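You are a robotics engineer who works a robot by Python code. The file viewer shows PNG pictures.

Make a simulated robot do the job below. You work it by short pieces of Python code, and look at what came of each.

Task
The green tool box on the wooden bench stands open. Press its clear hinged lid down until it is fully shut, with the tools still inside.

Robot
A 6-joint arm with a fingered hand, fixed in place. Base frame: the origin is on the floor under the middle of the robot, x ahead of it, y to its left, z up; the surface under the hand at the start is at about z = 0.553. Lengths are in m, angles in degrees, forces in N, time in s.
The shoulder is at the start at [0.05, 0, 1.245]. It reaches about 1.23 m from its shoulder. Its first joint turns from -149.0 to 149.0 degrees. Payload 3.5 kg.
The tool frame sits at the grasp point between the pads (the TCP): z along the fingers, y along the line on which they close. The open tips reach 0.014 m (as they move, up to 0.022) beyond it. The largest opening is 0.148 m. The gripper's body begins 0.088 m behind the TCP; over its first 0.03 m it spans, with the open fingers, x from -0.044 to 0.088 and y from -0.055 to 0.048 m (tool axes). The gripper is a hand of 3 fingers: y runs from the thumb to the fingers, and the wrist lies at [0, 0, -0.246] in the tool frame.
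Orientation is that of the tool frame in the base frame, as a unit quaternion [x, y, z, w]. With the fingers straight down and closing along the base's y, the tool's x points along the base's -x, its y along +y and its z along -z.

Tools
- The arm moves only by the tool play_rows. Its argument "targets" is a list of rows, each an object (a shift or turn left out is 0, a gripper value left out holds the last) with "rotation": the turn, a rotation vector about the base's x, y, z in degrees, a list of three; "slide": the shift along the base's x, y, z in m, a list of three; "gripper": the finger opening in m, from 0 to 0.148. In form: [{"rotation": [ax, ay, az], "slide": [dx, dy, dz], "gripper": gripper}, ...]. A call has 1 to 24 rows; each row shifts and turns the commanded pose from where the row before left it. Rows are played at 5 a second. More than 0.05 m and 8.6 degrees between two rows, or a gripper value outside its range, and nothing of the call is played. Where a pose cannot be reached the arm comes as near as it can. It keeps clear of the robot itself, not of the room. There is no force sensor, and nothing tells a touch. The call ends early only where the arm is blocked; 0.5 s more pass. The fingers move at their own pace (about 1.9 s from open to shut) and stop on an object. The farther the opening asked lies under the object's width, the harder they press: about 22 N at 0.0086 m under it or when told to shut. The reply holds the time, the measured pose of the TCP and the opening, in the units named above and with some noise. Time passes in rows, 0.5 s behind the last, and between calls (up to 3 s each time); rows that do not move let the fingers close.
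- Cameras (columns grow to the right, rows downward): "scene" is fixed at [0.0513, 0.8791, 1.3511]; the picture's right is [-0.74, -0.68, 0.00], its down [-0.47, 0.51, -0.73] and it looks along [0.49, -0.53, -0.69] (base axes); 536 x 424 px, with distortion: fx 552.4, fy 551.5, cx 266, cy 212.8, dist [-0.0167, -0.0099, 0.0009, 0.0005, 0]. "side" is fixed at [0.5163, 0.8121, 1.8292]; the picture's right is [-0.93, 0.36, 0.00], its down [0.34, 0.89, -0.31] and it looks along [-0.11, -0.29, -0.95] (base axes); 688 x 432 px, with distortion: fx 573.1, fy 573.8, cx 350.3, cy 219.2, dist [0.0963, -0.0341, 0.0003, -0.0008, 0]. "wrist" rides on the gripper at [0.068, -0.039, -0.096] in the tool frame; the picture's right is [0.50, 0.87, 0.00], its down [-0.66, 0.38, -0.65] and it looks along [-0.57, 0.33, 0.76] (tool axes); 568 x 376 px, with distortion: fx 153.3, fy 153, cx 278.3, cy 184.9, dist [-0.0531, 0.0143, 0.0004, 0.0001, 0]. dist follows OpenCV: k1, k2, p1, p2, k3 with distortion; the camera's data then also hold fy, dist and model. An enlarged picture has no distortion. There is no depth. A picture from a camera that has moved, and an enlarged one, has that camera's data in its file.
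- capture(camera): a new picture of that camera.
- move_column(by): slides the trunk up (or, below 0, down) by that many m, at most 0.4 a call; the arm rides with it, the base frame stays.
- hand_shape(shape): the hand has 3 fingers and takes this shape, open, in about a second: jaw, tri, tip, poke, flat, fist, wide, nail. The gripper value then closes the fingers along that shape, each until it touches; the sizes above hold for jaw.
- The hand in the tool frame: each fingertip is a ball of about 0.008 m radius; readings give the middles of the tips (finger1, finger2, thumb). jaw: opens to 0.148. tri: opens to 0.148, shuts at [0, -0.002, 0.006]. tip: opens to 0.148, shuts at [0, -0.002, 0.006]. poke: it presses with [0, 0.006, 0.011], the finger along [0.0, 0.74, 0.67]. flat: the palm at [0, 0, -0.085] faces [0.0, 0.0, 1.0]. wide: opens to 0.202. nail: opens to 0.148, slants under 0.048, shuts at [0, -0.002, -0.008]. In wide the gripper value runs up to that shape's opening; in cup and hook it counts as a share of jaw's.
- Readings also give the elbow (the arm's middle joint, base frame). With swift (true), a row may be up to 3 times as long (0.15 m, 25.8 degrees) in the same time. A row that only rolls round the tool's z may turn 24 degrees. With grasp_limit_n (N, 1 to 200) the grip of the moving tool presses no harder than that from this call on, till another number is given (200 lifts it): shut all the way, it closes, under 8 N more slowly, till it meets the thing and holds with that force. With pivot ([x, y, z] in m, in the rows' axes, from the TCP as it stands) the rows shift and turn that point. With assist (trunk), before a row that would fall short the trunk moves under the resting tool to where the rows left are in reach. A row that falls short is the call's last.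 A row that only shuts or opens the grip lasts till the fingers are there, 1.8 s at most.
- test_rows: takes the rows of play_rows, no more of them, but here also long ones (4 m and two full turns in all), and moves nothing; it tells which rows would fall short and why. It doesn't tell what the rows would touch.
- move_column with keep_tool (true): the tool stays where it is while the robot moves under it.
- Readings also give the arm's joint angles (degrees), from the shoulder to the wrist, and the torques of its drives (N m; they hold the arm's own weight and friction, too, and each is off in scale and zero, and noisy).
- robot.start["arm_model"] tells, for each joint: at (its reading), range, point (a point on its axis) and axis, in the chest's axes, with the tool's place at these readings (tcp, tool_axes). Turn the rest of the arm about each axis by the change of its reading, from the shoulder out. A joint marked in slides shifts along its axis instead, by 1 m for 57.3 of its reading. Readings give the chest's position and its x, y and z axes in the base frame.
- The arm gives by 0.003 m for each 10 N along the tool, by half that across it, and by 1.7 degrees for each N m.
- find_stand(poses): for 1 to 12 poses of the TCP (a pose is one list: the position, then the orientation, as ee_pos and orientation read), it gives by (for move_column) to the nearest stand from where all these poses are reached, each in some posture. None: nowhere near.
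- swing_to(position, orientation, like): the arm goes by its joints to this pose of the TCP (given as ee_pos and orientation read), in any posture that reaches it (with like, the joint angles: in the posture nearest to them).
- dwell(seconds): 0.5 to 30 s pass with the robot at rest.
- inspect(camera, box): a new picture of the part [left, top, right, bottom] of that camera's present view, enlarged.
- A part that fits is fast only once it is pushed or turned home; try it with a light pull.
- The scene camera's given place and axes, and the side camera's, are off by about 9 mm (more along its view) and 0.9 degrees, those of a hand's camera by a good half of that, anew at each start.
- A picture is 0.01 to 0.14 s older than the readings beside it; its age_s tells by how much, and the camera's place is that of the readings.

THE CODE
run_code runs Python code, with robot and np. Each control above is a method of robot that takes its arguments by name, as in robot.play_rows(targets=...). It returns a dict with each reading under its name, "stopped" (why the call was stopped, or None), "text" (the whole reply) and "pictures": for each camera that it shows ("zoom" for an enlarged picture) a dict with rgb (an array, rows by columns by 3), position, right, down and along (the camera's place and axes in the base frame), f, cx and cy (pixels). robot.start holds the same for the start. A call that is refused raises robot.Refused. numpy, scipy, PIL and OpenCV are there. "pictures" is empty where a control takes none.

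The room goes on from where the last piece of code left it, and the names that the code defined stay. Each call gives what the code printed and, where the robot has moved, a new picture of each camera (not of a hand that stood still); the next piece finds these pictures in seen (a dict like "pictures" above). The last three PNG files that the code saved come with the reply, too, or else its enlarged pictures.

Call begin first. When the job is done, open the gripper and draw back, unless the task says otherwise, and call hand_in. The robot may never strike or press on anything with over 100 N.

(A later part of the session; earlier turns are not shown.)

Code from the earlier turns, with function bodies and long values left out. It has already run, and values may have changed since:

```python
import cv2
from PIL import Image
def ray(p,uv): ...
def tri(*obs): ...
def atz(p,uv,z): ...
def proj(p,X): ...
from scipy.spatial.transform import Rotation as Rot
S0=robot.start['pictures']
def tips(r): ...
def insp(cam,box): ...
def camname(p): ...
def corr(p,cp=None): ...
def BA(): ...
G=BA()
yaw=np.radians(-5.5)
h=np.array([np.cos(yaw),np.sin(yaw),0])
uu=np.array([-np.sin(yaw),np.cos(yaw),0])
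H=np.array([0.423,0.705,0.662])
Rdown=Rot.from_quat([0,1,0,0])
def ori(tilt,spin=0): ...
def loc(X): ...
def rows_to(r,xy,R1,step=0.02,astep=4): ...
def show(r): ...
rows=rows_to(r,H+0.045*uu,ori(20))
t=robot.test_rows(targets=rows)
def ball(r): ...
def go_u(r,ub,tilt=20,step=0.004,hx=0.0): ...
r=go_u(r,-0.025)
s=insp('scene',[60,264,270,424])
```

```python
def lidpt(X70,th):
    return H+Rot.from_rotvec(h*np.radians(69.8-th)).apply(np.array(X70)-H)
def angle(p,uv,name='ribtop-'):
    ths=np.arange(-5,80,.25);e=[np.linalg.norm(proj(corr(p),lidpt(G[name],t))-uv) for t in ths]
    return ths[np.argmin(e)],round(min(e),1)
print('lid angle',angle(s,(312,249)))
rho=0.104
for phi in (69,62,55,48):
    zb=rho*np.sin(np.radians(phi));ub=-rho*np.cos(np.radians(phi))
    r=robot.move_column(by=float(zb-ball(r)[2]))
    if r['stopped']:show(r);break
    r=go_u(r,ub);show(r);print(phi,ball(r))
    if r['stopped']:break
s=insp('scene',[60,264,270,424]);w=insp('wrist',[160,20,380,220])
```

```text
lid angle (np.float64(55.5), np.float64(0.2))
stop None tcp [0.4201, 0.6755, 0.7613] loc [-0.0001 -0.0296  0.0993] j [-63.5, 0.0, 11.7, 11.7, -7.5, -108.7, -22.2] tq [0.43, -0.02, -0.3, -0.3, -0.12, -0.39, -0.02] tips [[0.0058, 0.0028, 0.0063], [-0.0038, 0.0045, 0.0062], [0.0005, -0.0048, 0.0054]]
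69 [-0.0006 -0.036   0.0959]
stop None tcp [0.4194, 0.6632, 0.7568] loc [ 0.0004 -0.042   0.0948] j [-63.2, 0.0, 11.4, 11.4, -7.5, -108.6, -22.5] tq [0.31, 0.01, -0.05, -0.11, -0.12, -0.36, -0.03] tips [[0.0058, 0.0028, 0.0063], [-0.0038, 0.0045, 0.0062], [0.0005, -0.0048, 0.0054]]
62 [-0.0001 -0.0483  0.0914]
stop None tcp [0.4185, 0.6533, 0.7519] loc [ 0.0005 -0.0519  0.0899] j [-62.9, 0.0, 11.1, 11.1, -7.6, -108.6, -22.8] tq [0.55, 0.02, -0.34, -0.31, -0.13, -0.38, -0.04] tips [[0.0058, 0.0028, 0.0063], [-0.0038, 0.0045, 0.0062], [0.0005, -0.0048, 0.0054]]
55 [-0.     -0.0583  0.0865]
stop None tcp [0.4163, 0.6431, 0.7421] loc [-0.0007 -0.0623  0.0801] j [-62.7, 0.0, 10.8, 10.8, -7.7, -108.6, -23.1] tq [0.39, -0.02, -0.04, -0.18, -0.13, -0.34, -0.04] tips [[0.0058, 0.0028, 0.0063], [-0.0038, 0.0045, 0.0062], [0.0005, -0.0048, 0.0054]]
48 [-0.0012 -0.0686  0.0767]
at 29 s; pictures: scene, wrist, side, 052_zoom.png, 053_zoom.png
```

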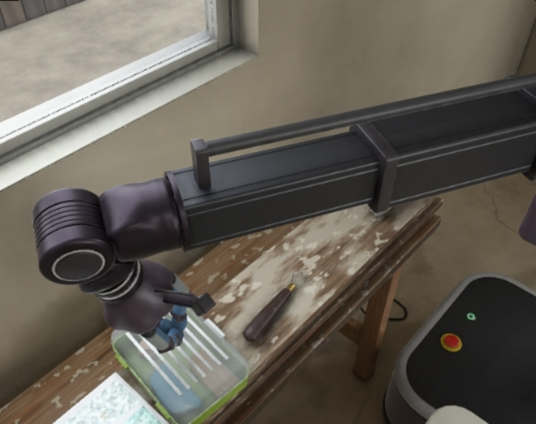

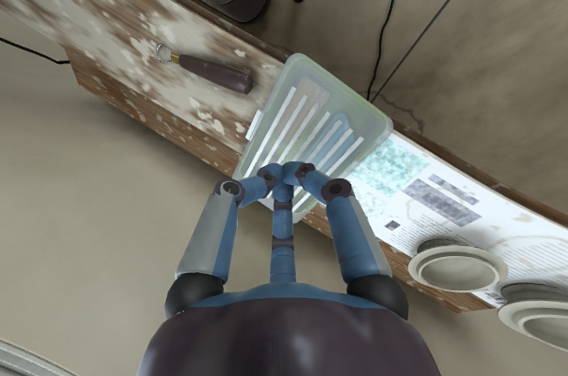

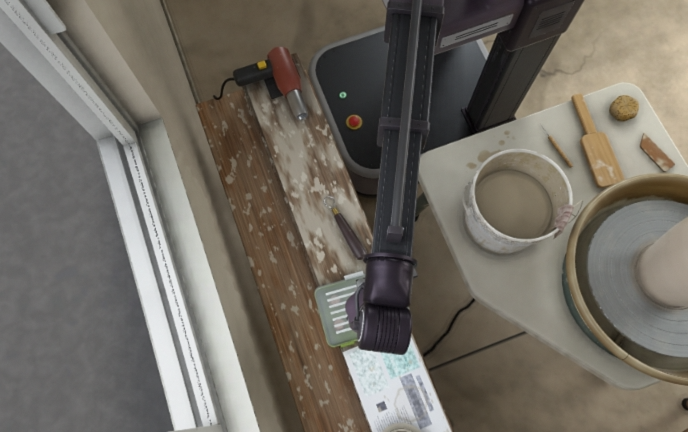

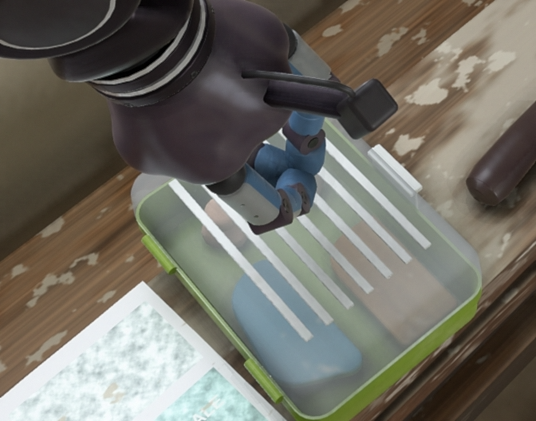

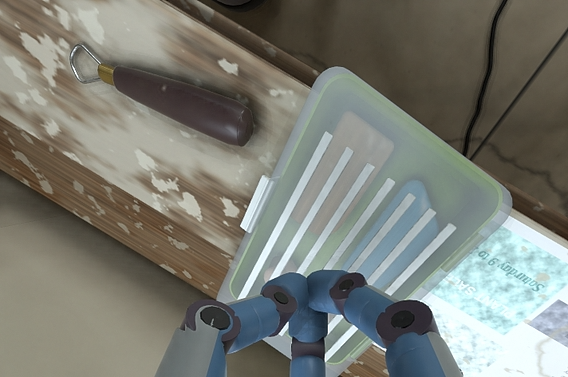

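```python
print('lid angle',angle(s,(428,246)),angle(w,(329,134)),angle(s,(173,182),'riblow+'))
s3=insp('scene',[175,300,265,400]);w3=insp('wrist',[225,40,325,150]);d3=insp('side',[300,260,390,360])
```

```text
lid angle (np.float64(2.0), np.float64(4.6)) (np.float64(-5.0), np.float64(2.4)) (np.float64(3.25), np.float64(0.8))
at 29 s; pictures: 055_zoom.png, 056_zoom.png, 057_zoom.png
```

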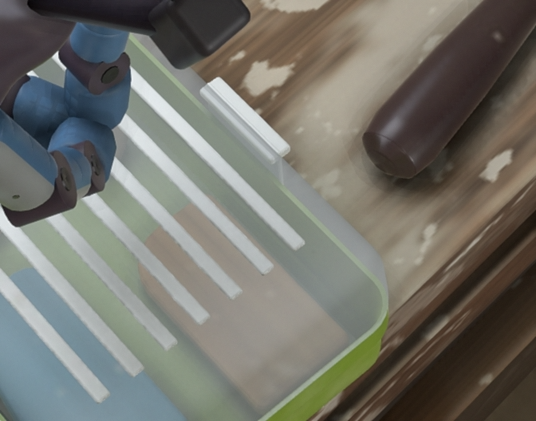

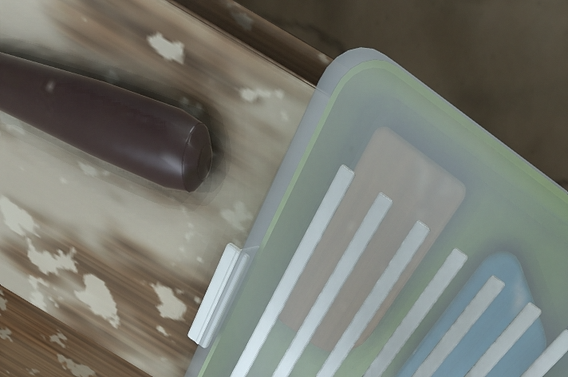

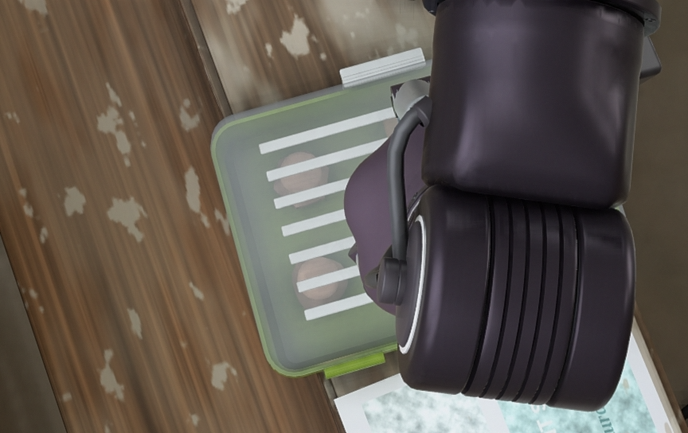

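```python
print('latch',tri((corr(s3),(203,91)),(corr(d3),(341,70)),(corr(w3),(188,336))))
print('ribtop-',tri((corr(s3),(300,246)),(corr(w3),(348,167))))
print('latch-',tri((corr(s3),(291,150)),(corr(w3),(229,243))))
r=robot.move_column(by=0.015);show(r)
rows=rows_to(r,H-0.103*uu,ori(0),step=0.006,astep=2)
print(robot.test_rows(targets=rows)['text'])
r=robot.play_rows(targets=rows);show(r);print(r['chest position'])
SB=[175,310,265,410]
ref=insp('scene',SB);w=insp('wrist',[200,60,400,230]);dref=insp('side',[300,260,390,360])
```

```text
latch (array([0.4314, 0.5726, 0.6718]), [0.0054, 0.0019, 0.0035])
ribtop- (array([0.3512, 0.6081, 0.6969]), [0.0013, 0.0013])
latch- (array([0.3906, 0.5747, 0.6741]), [0.001, 0.001])
stop None tcp [0.4165, 0.6425, 0.7564] loc [-0.0005 -0.0628  0.0944] j [-62.7, 0.0, 10.8, 10.8, -7.7, -108.6, -23.0] tq [-0.39, -0.03, -0.13, -0.21, -0.13, -0.36, -0.01] tips [[0.0058, 0.0028, 0.0063], [-0.0038, 0.0045, 0.0062], [0.0005, -0.0048, 0.0054]]
every row is in reach
fingertips at the last pose, as now bent (base frame): [[0.408, 0.606, 0.736], [0.418, 0.606, 0.736], [0.413, 0.597, 0.736]]
stop None tcp [0.4142, 0.6026, 0.7422] loc [ 0.0011 -0.1028  0.0802] j [-58.8, 0.0, 7.6, 7.6, 0.3, -89.9, -25.8] tq [0.38, -0.04, 0.06, -0.06, 0.11, 0.04, -0.05] tips [[0.0058, 0.0028, 0.0063], [-0.0038, 0.0045, 0.0062], [0.0005, -0.0048, 0.0054]]
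[-0.0003, 0.0006, 0.9885]
at 33 s; pictures: scene, wrist, side, 061_zoom.png, 062_zoom.png, 063_zoom.png
```

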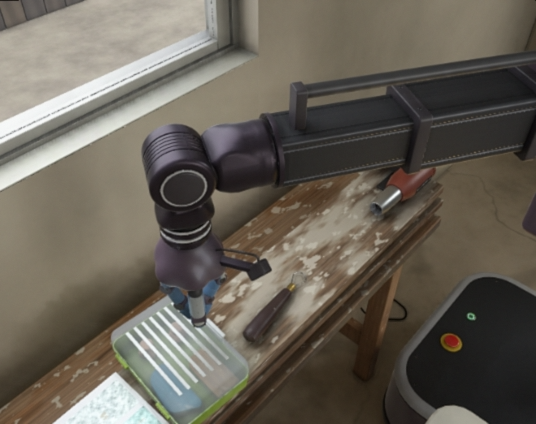

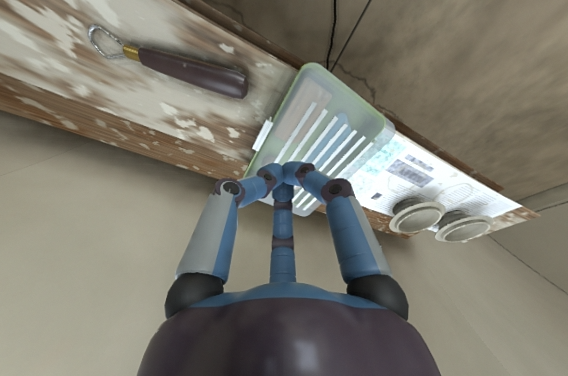

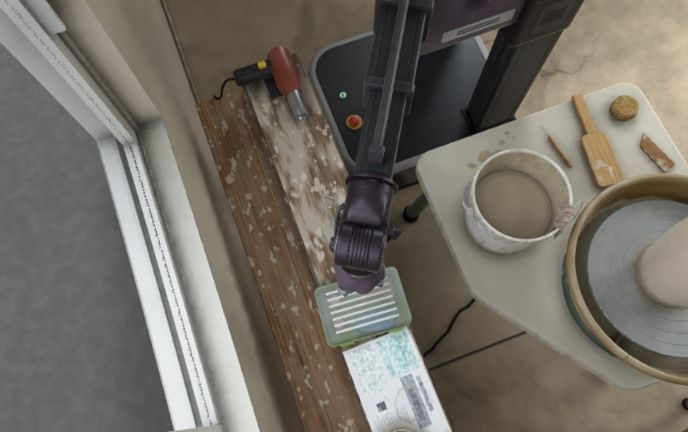

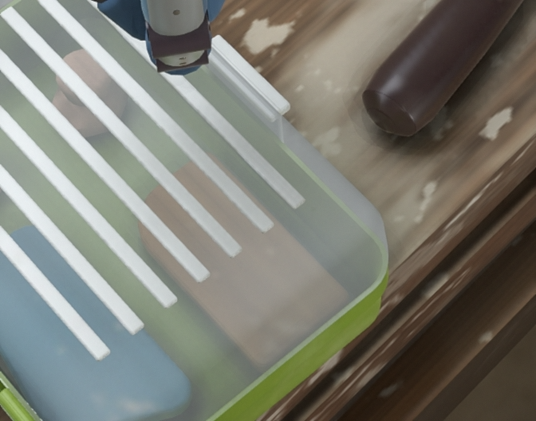

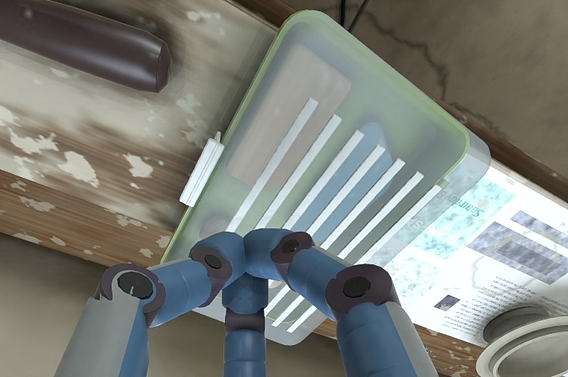

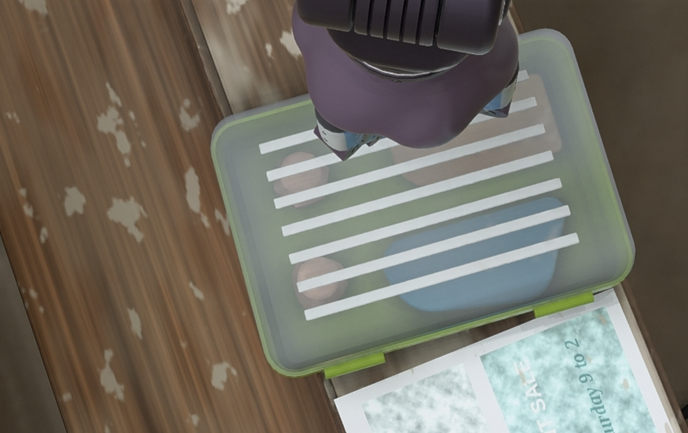

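```python
def gray(p): return cv2.cvtColor(p['rgb'],cv2.COLOR_RGB2GRAY).astype(np.float32)
def track(p,c,hw=18,sr=30):
    g0=gray(ref);g=gray(p);x,y=c
    t=g0[y-hw:y+hw,x-hw:x+hw];a=g[y-hw-sr:y+hw+sr,x-hw-sr:x+hw+sr]
    m=cv2.matchTemplate(a,t,cv2.TM_CCOEFF_NORMED);j,i=np.unravel_index(m.argmax(),m.shape)
    def sub(a,b,c): return 0.5*(a-c)/(a-2*b+c) if (a-2*b+c)!=0 else 0
    dx=sub(m[j,i-1],m[j,i],m[j,i+1]) if 0<i<m.shape[1]-1 else 0
    dy=sub(m[j-1,i],m[j,i],m[j+1,i]) if 0<j<m.shape[0]-1 else 0
    return round(float(i+dx-sr),1),round(float(j+dy-sr),1),round(float(m.max()),2)
print('px per mm down',proj(corr(ref),[0.3512,0.6081,0.6959])-proj(corr(ref),[0.3512,0.6081,0.6969]))
def step(dz):
    global r,last
    r=robot.move_column(by=dz);last=insp('scene',SB)
    print(r['stopped'],'z',r['ee_pos'],'give',round(r['ee_pos'][2]-r['chest position'][2]+0.246,4),'rib',track(last,(298,200),sr=16),'box',track(last,(372,310),sr=10),'tq',r['joint torques'][2:],'tipz',[t[2] for t in r['fingertips']])
step(-0.022)
for i in range(5): step(-0.002)
w=insp('wrist',[200,60,400,230])
```

```text
px per mm down [0.12668043 1.68068722]
None z [0.4145, 0.6038, 0.7206] give 0.0001 rib (0.1, -0.0, 0.99) box (-0.0, -0.0, 1.0) tq [0.16, 0.13, 0.01, -0.04, 0.0] tipz [0.0063, 0.0062, 0.0054]
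None z [0.4159, 0.6017, 0.7181] give -0.0005 rib (0.1, 0.0, 0.99) box (-0.0, -0.0, 1.0) tq [-0.27, -0.23, 0.02, -0.03, -0.02] tipz [0.0063, 0.0062, 0.0054]
None z [0.4138, 0.6027, 0.716] give 0.0004 rib (0.1, 0.0, 1.0) box (-0.0, -0.0, 1.0) tq [0.07, 0.03, 0.01, -0.04, 0.0] tipz [0.0063, 0.0062, 0.0054]
None z [0.4156, 0.6027, 0.7142] give 0.0009 rib (0.1, 0.0, 1.0) box (-0.0, -0.0, 1.0) tq [0.26, 0.0, 0.01, -0.04, 0.0] tipz [0.0063, 0.0062, 0.0054]
None z [0.4143, 0.6027, 0.712] give -0.0006 rib (0.0, 0.1, 0.99) box (-0.0, -0.0, 1.0) tq [0.13, 0.07, 0.02, -0.03, 0.0] tipz [0.0063, 0.0062, 0.0054]
None z [0.4144, 0.6026, 0.7107] give 0.0017 rib (0.0, 0.1, 0.99) box (-0.0, -0.0, 1.0) tq [0.41, 0.31, 0.02, -0.02, -0.01] tipz [0.0063, 0.0062, 0.0054]
at 38 s; pictures: scene, wrist, side, 074_zoom.png, 076_zoom.png, 077_zoom.png
```

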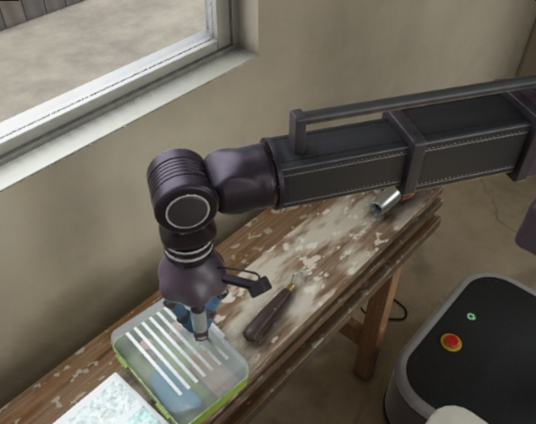

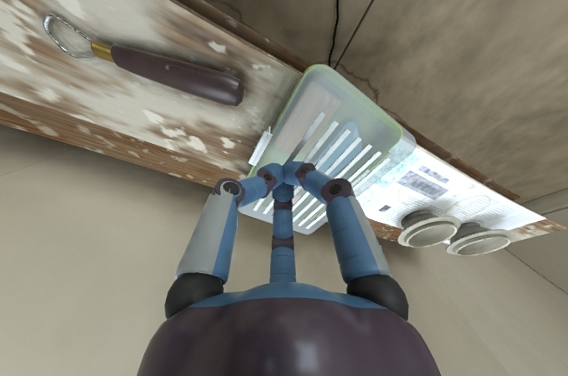

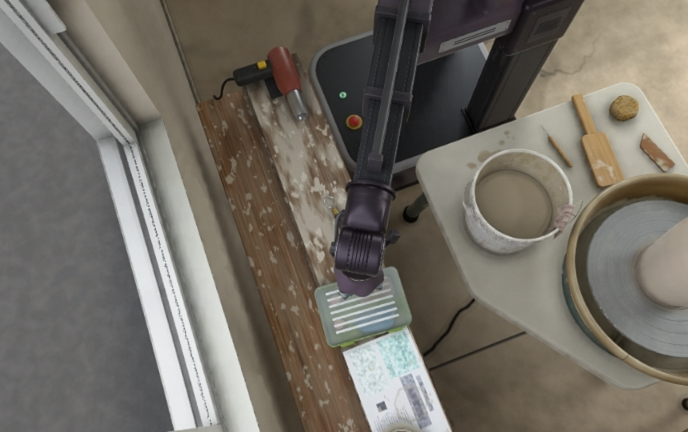

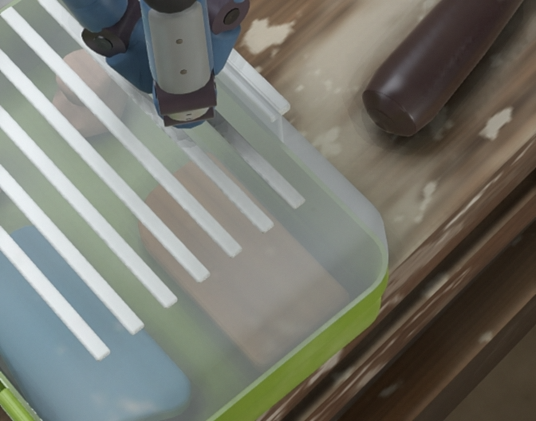

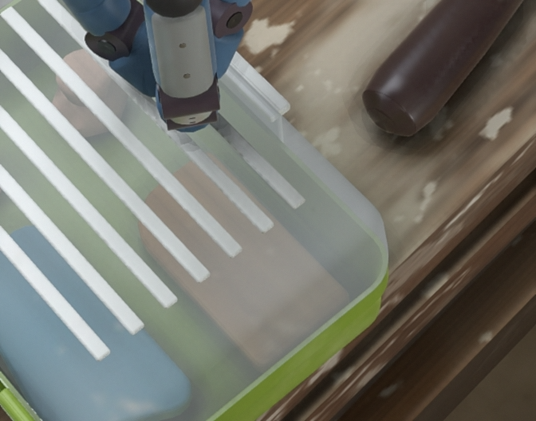

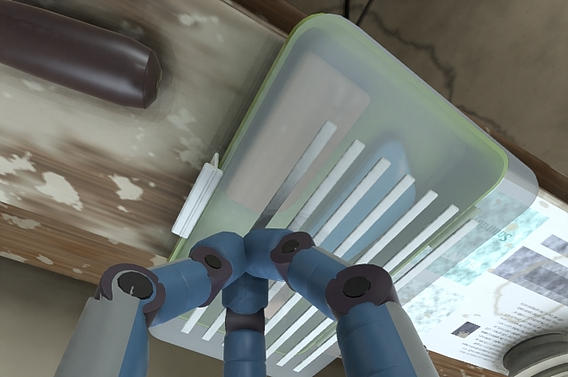

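```python
for i in range(3): step(-0.002)
w=insp('wrist',[200,60,400,230])
```

```text
None z [0.4141, 0.6026, 0.7093] give 0.0026 rib (0.7, 1.0, 0.98) box (0.1, 0.1, 1.0) tq [-0.05, -0.13, 0.02, -0.06, 0.0] tipz [0.0063, 0.0062, 0.0054]
None z [0.4146, 0.6039, 0.708] give 0.0017 rib (1.0, 0.9, 0.99) box (0.3, 0.3, 0.99) tq [-1.81, -1.97, 0.14, -0.61, 0.01] tipz [0.0063, 0.0057, 0.0054]
None z [0.4146, 0.6036, 0.7075] give 0.0041 rib (1.0, 0.9, 0.99) box (-0.2, 0.6, 0.99) tq [-2.55, -2.7, 0.21, -0.98, -0.01] tipz [0.0063, 0.0061, 0.005]
at 40 s; pictures: scene, wrist, side, 082_zoom.png, 084_zoom.png, 085_zoom.png
```

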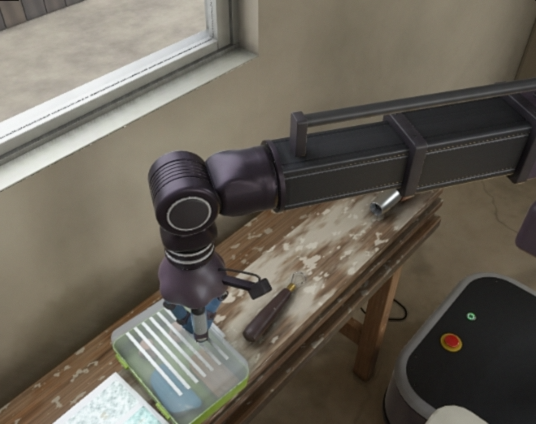

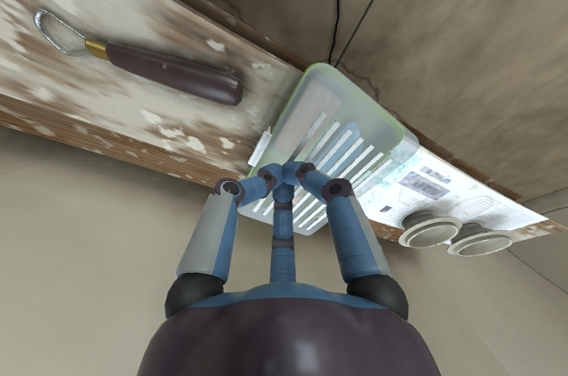

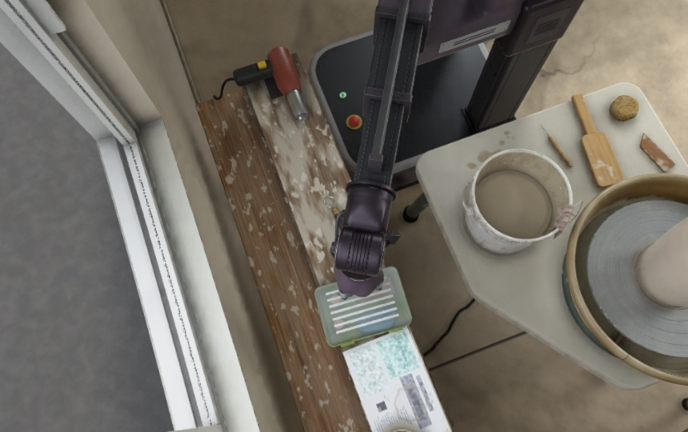

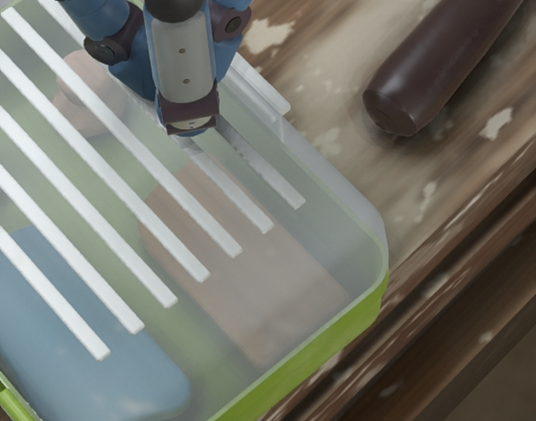

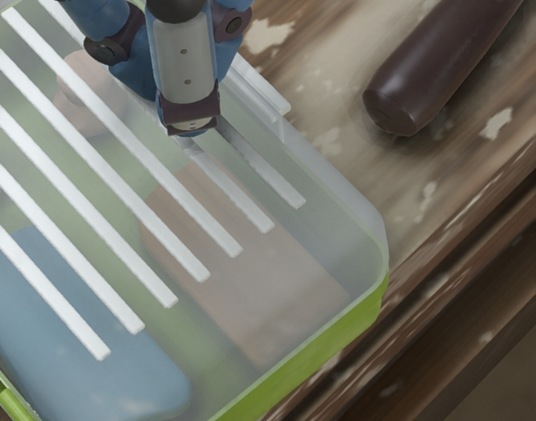

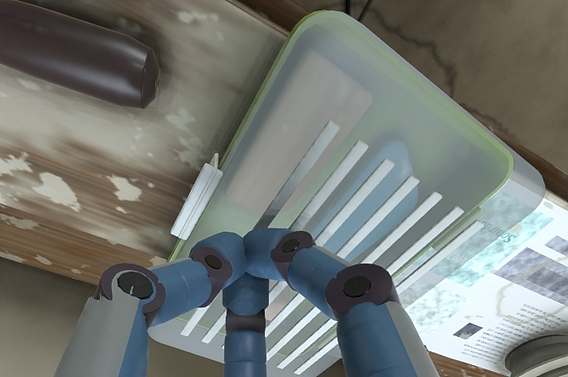

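```python
step(0.006);step(0.05)
s4=insp('scene',[170,350,260,424])
rows=rows_to(r,H-0.25*uu,ori(0),step=0.015)
r=robot.play_rows(targets=rows);show(r)
s5=insp('scene',[100,285,260,424]);w=insp('wrist',[290,90,420,220])
```

```text
None z [0.415, 0.6028, 0.7087] give -0.0009 rib (-0.1, 0.4, 0.98) box (0.3, 0.2, 0.99) tq [0.16, 0.16, 0.09, -0.07, -0.01] tipz [0.0052, 0.0061, 0.0054]
None z [0.4146, 0.604, 0.7596] give -0.0015 rib (0.1, 0.0, 0.99) box (0.3, 0.3, 0.99) tq [-0.16, -0.13, 0.01, -0.03, 0.0] tipz [0.0052, 0.0061, 0.0054]
stop None tcp [0.3967, 0.4565, 0.7596] loc [-0.0024 -0.2499  0.0976] j [-52.7, 0.0, 3.8, 3.8, -0.1, -89.9, -31.9] tq [0.43, -0.01, -0.23, -0.27, -0.06, -0.12, -0.03] tips [[0.0053, 0.0029, 0.0052], [-0.0034, 0.0045, 0.0061], [-0.0001, -0.0059, 0.0054]]
at 44 s; pictures: scene, wrist, side, 091_zoom.png, 093_zoom.png, 094_zoom.png
```

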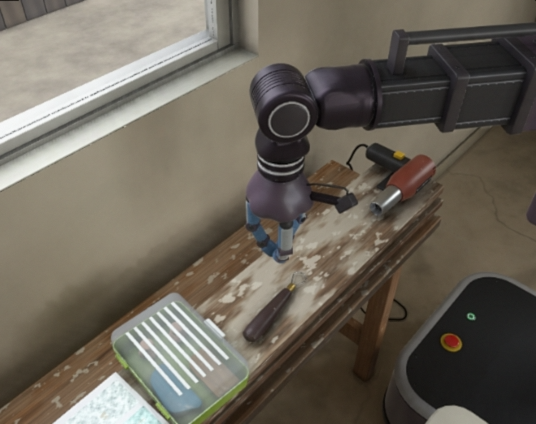

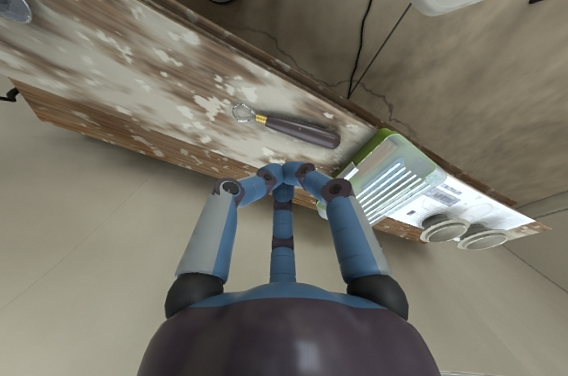

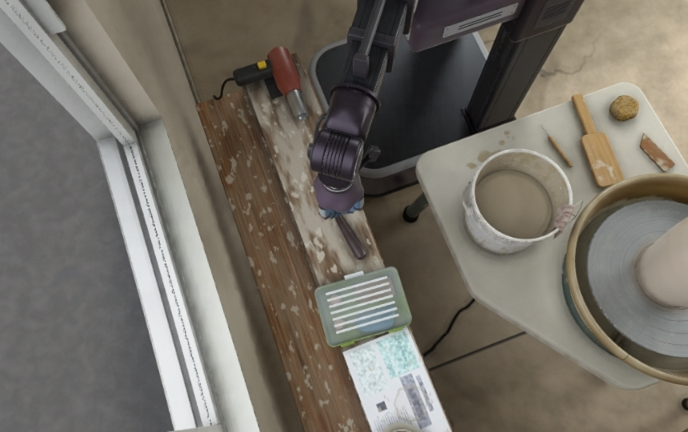

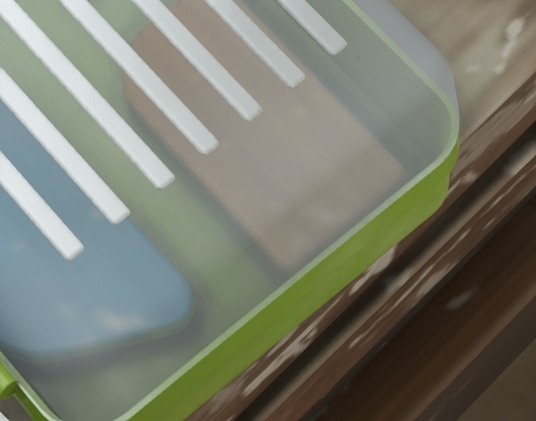

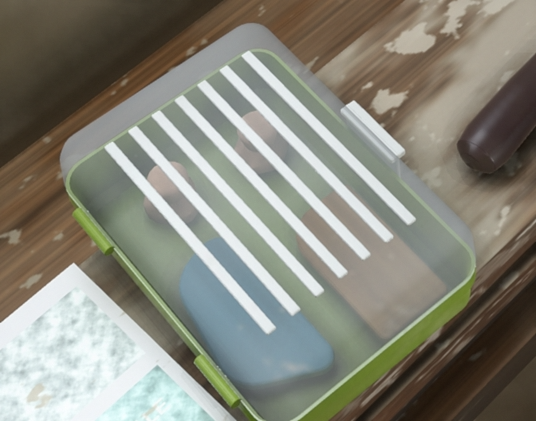

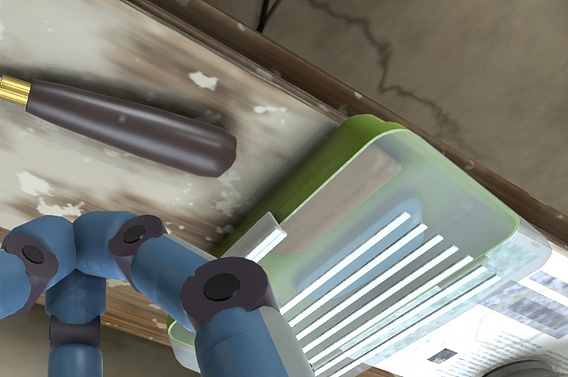

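```python
R1=ori(-45,60)
rows=rows_to(r,H-0.18*uu,R1,step=0.02,astep=5)
t=robot.test_rows(targets=rows);print(len(rows),t['text'])
if 'would fall short' not in t['text']:
    r=robot.play_rows(targets=rows);show(r)
    r=robot.move_column(by=float(0.735-r['ee_pos'][2]));show(r)
    print('cam',np.array(r['ee_pos'])+Rot.from_quat(r['orientation']).apply([0.068,-0.039,-0.096]))
```

```text
15 every row is in reach
fingertips at the last pose, as now bent (base frame): [[0.402, 0.526, 0.826], [0.407, 0.532, 0.832], [0.413, 0.525, 0.826]]
stop None tcp [0.4073, 0.5254, 0.8309] loc [ 0.0016 -0.1803  0.1689] j [-45.9, 0.0, 1.4, 1.4, 31.8, -56.6, -108.2] tq [0.4, -0.04, -0.18, -0.21, 0.5, 0.58, -0.04] tips [[0.0053, 0.0029, 0.0052], [-0.0034, 0.0045, 0.0061], [-0.0001, -0.0059, 0.0054]]
stop None tcp [0.4077, 0.5247, 0.7368] loc [ 0.0021 -0.1809  0.0748] j [-45.9, 0.0, 1.5, 1.5, 31.9, -56.5, -108.2] tq [0.16, -0.02, -0.16, -0.02, 0.45, 0.56, 0.0] tips [[0.0053, 0.0029, 0.0052], [-0.0034, 0.0045, 0.0061], [-0.0001, -0.0059, 0.0054]]
cam [0.39569936 0.40198849 0.74940433]
at 49 s; pictures: scene, wrist, side
```

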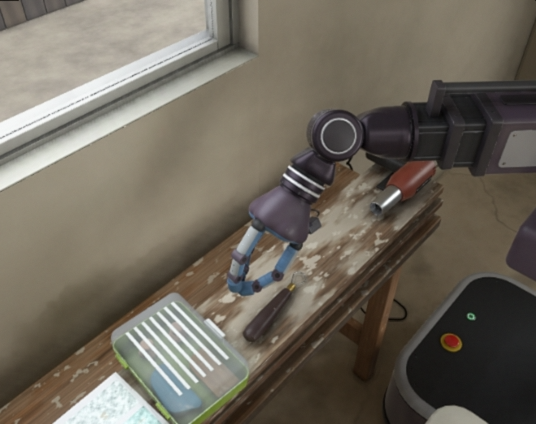

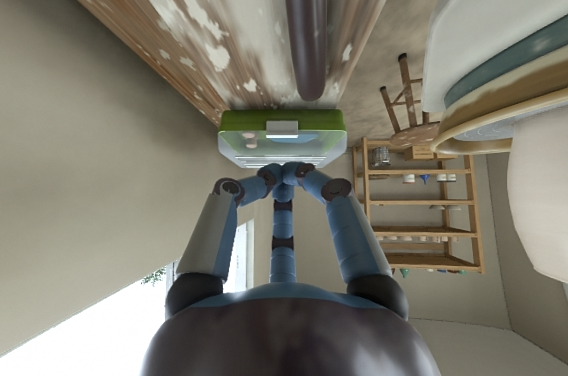

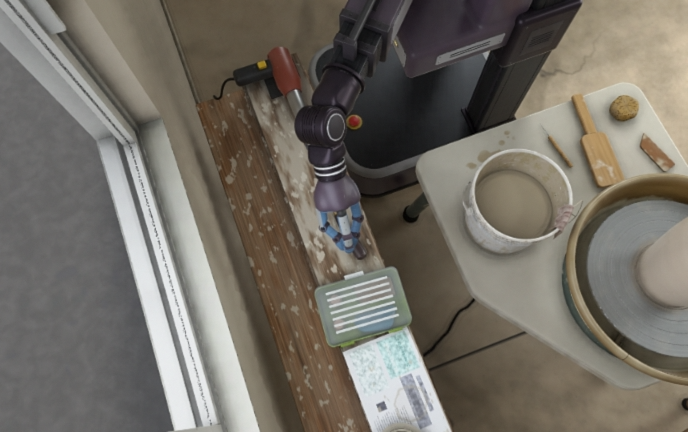

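```python
r=robot.move_column(by=-0.025);show(r)
f1=insp('wrist',[205,105,360,200]);f2=insp('wrist',[255,120,350,180])
Image.fromarray(f1['rgb'][::-1,::-1]).resize((1136,754),Image.LANCZOS).save('front1.png')
Image.fromarray(f2['rgb'][::-1,::-1]).resize((1136,754),Image.LANCZOS).save('front2.png')
```

```text
stop None tcp [0.4075, 0.5242, 0.7122] loc [ 0.0019 -0.1815  0.0502] j [-45.9, 0.0, 1.4, 1.4, 32.0, -56.5, -108.3] tq [0.04, 0.0, 0.23, -0.15, 0.39, 0.46, 0.01] tips [[0.0053, 0.0029, 0.0052], [-0.0034, 0.0045, 0.0061], [-0.0001, -0.0059, 0.0054]]
at 50 s; pictures: scene, wrist, side, front1.png, front2.png
```

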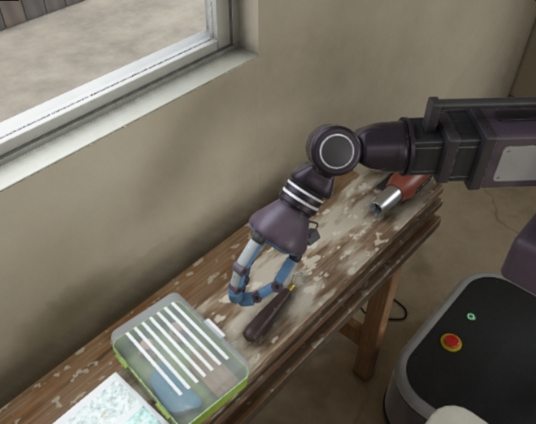

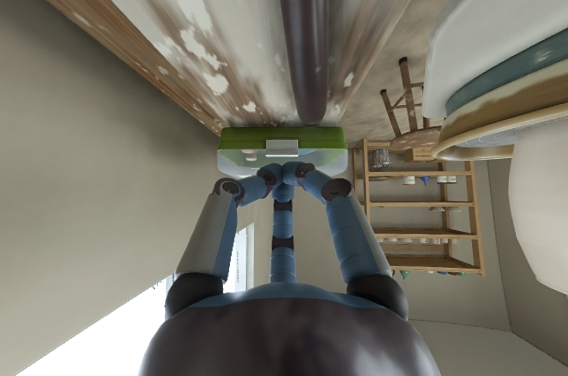

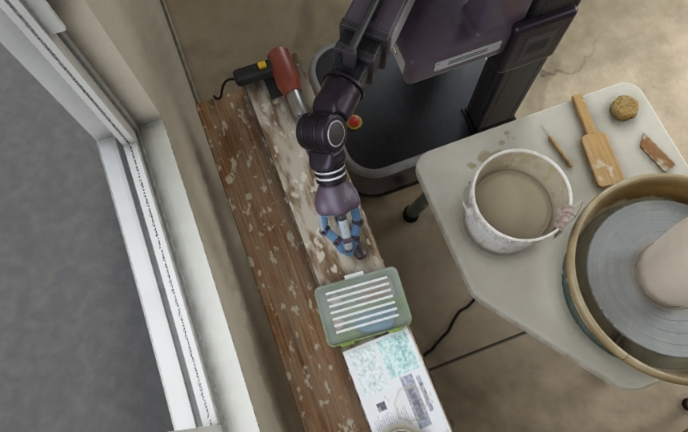

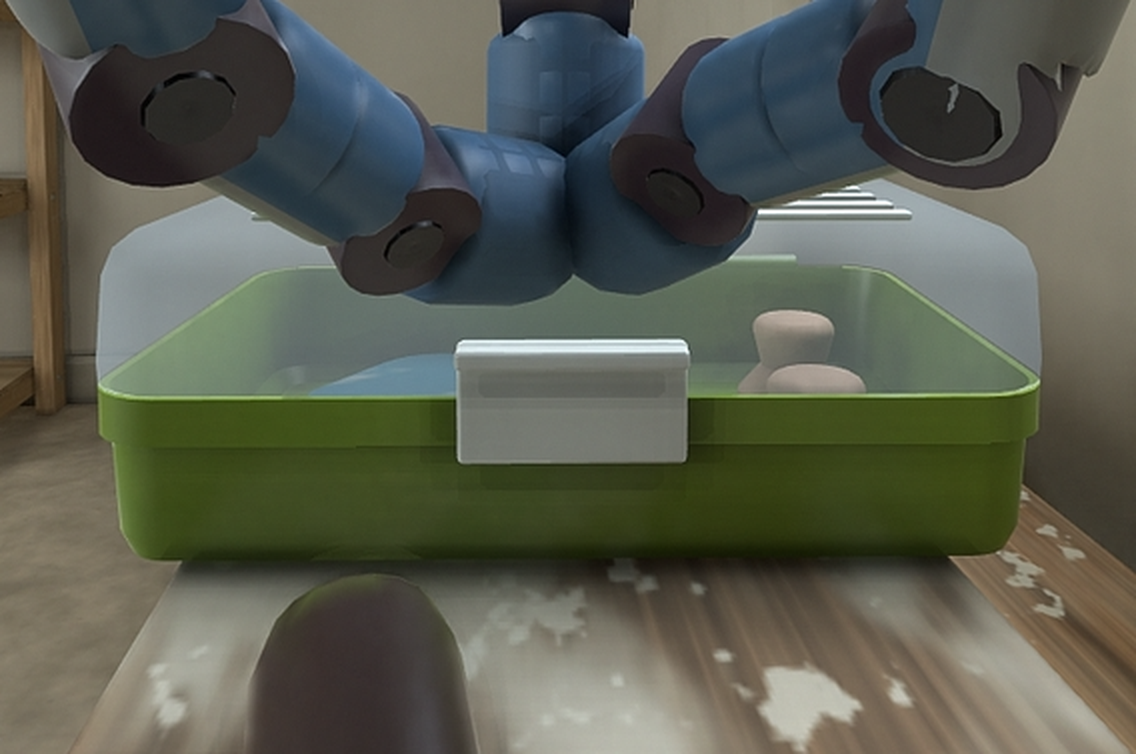

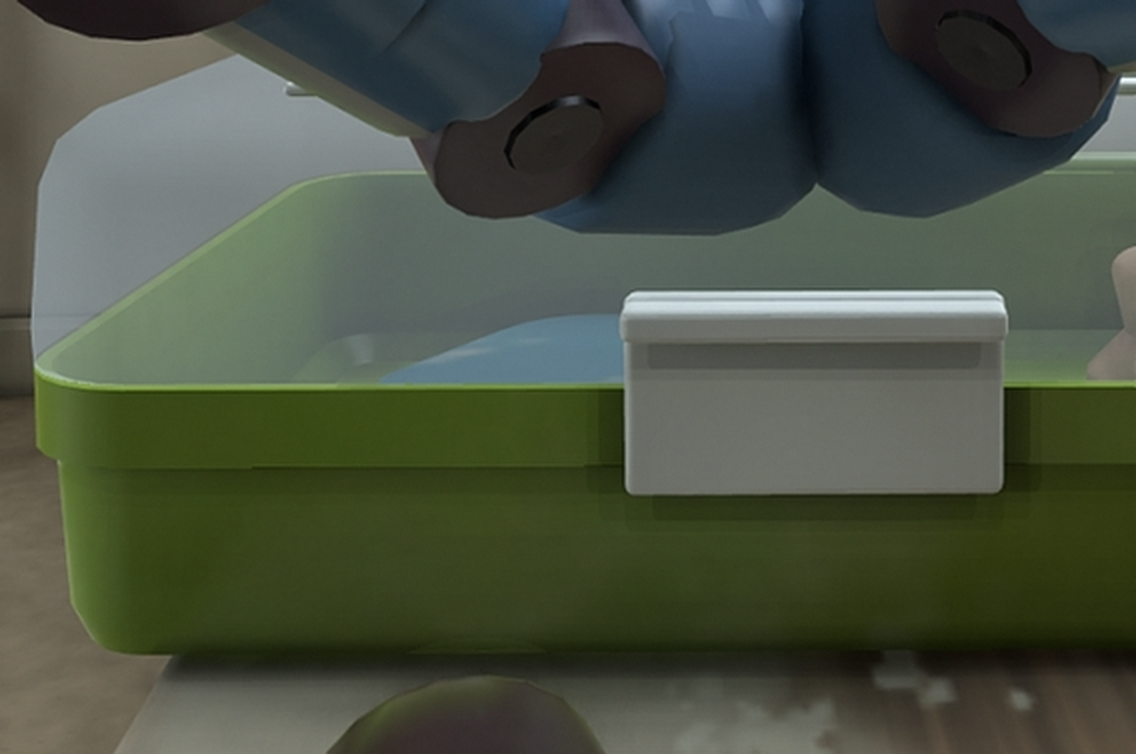

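```python
r=robot.move_column(by=0.30);show(r)
rows=rows_to(r,[0.429,0.40],Rdown,step=0.02,astep=5)
t=robot.test_rows(targets=rows);print(len(rows),t['text'])
if 'would fall short' not in t['text']:
    r=robot.play_rows(targets=rows);show(r)
r=robot.play_rows(targets=[{'gripper':0.148}]);r=robot.dwell(seconds=3);print(r['text'])
last=insp('scene',SB);print('rib',track(last,(298,200),sr=16),'box',track(last,(372,310),sr=10))
e1=insp('scene',[70,264,270,424]);e2=insp('side',[290,250,450,380])
```

```text
stop None tcp [0.4084, 0.5241, 1.0101] loc [ 0.0028 -0.1815  0.3481] j [-45.9, 0.0, 1.5, 1.5, 31.9, -56.5, -108.2] tq [-0.37, -0.02, 0.18, 0.16, 0.41, 0.47, -0.01] tips [[0.0053, 0.0029, 0.0052], [-0.0034, 0.0045, 0.0061], [-0.0001, -0.0059, 0.0054]]
14 every row is in reach
fingertips at the last pose, as now bent (base frame): [[0.423, 0.403, 0.934], [0.433, 0.404, 0.934], [0.429, 0.394, 0.935]]
stop None tcp [0.4277, 0.4002, 0.9379] loc [ 0.0339 -0.3029  0.2759] j [-46.6, 0.0, 3.1, 3.1, 0.0, -89.7, -43.4] tq [-0.06, -0.01, 0.23, 0.23, 0.02, -0.13, 0.0] tips [[0.0053, 0.0029, 0.0052], [-0.0034, 0.0045, 0.0061], [-0.0001, -0.0059, 0.0054]]
time: 62.4
ee_pos: [0.4277, 0.4003, 0.9379]
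orientation: [0.0, 1.0, 0.001, 0.001]
opening: 0.1469
shape: jaw
fingertips: [[0.0717, 0.0414, 0.0059], [-0.0697, 0.0409, 0.0066], [0.0001, -0.0825, 0.0066]]
joint angles: [-46.6, 0.0, 3.1, 3.1, 0.0, -89.7, -43.4]
joint torques: [0.1, 0.0, -0.23, -0.17, 0.02, -0.03, 0.0]
elbow: [0.3613, 0.3263, 1.1852]
trunk travel left (down, up): [-0.7, 0.27]
chest position: [-0.0004, 0.0002, 1.1851]
chest axes: [[1.0, 0.0, 0.0], [0.0, 1.0, -0.0001], [0.0, 0.0001, 1.0]]
rib (0.2, -0.1, 0.99) box (0.4, 0.4, 0.98)
at 62 s; pictures: scene, wrist, side, 109_zoom.png, 110_zoom.png, 111_zoom.png
```

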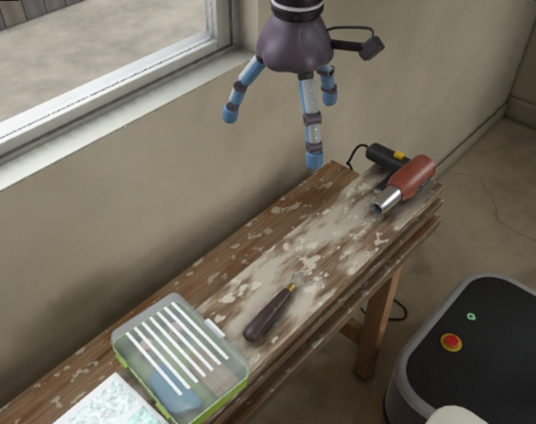

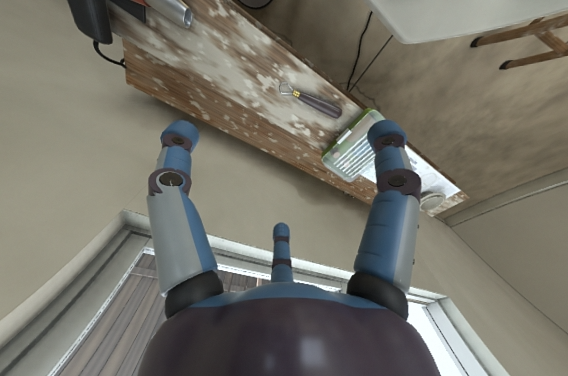

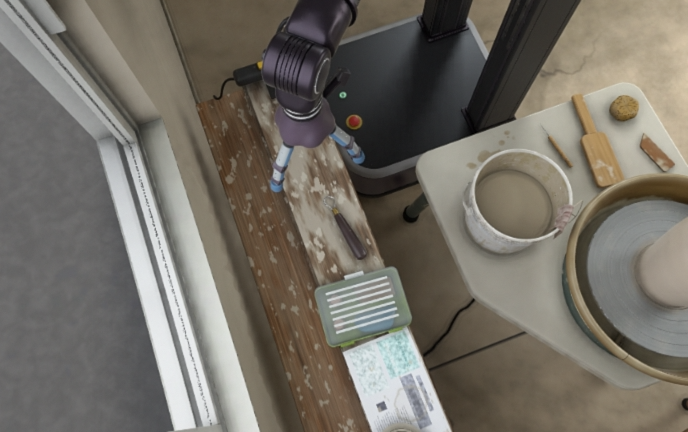

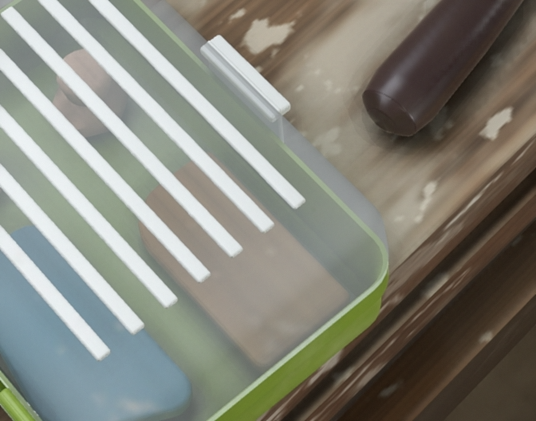

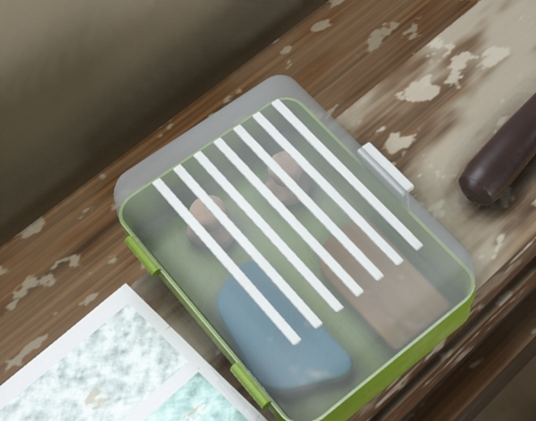

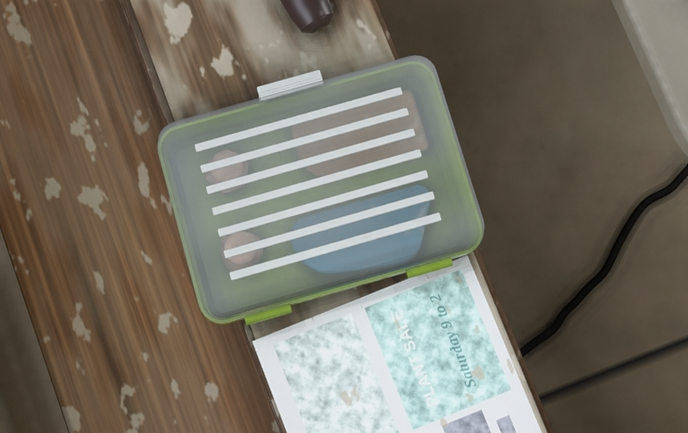

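Request:
hand_in()

```text
Handed in.
```

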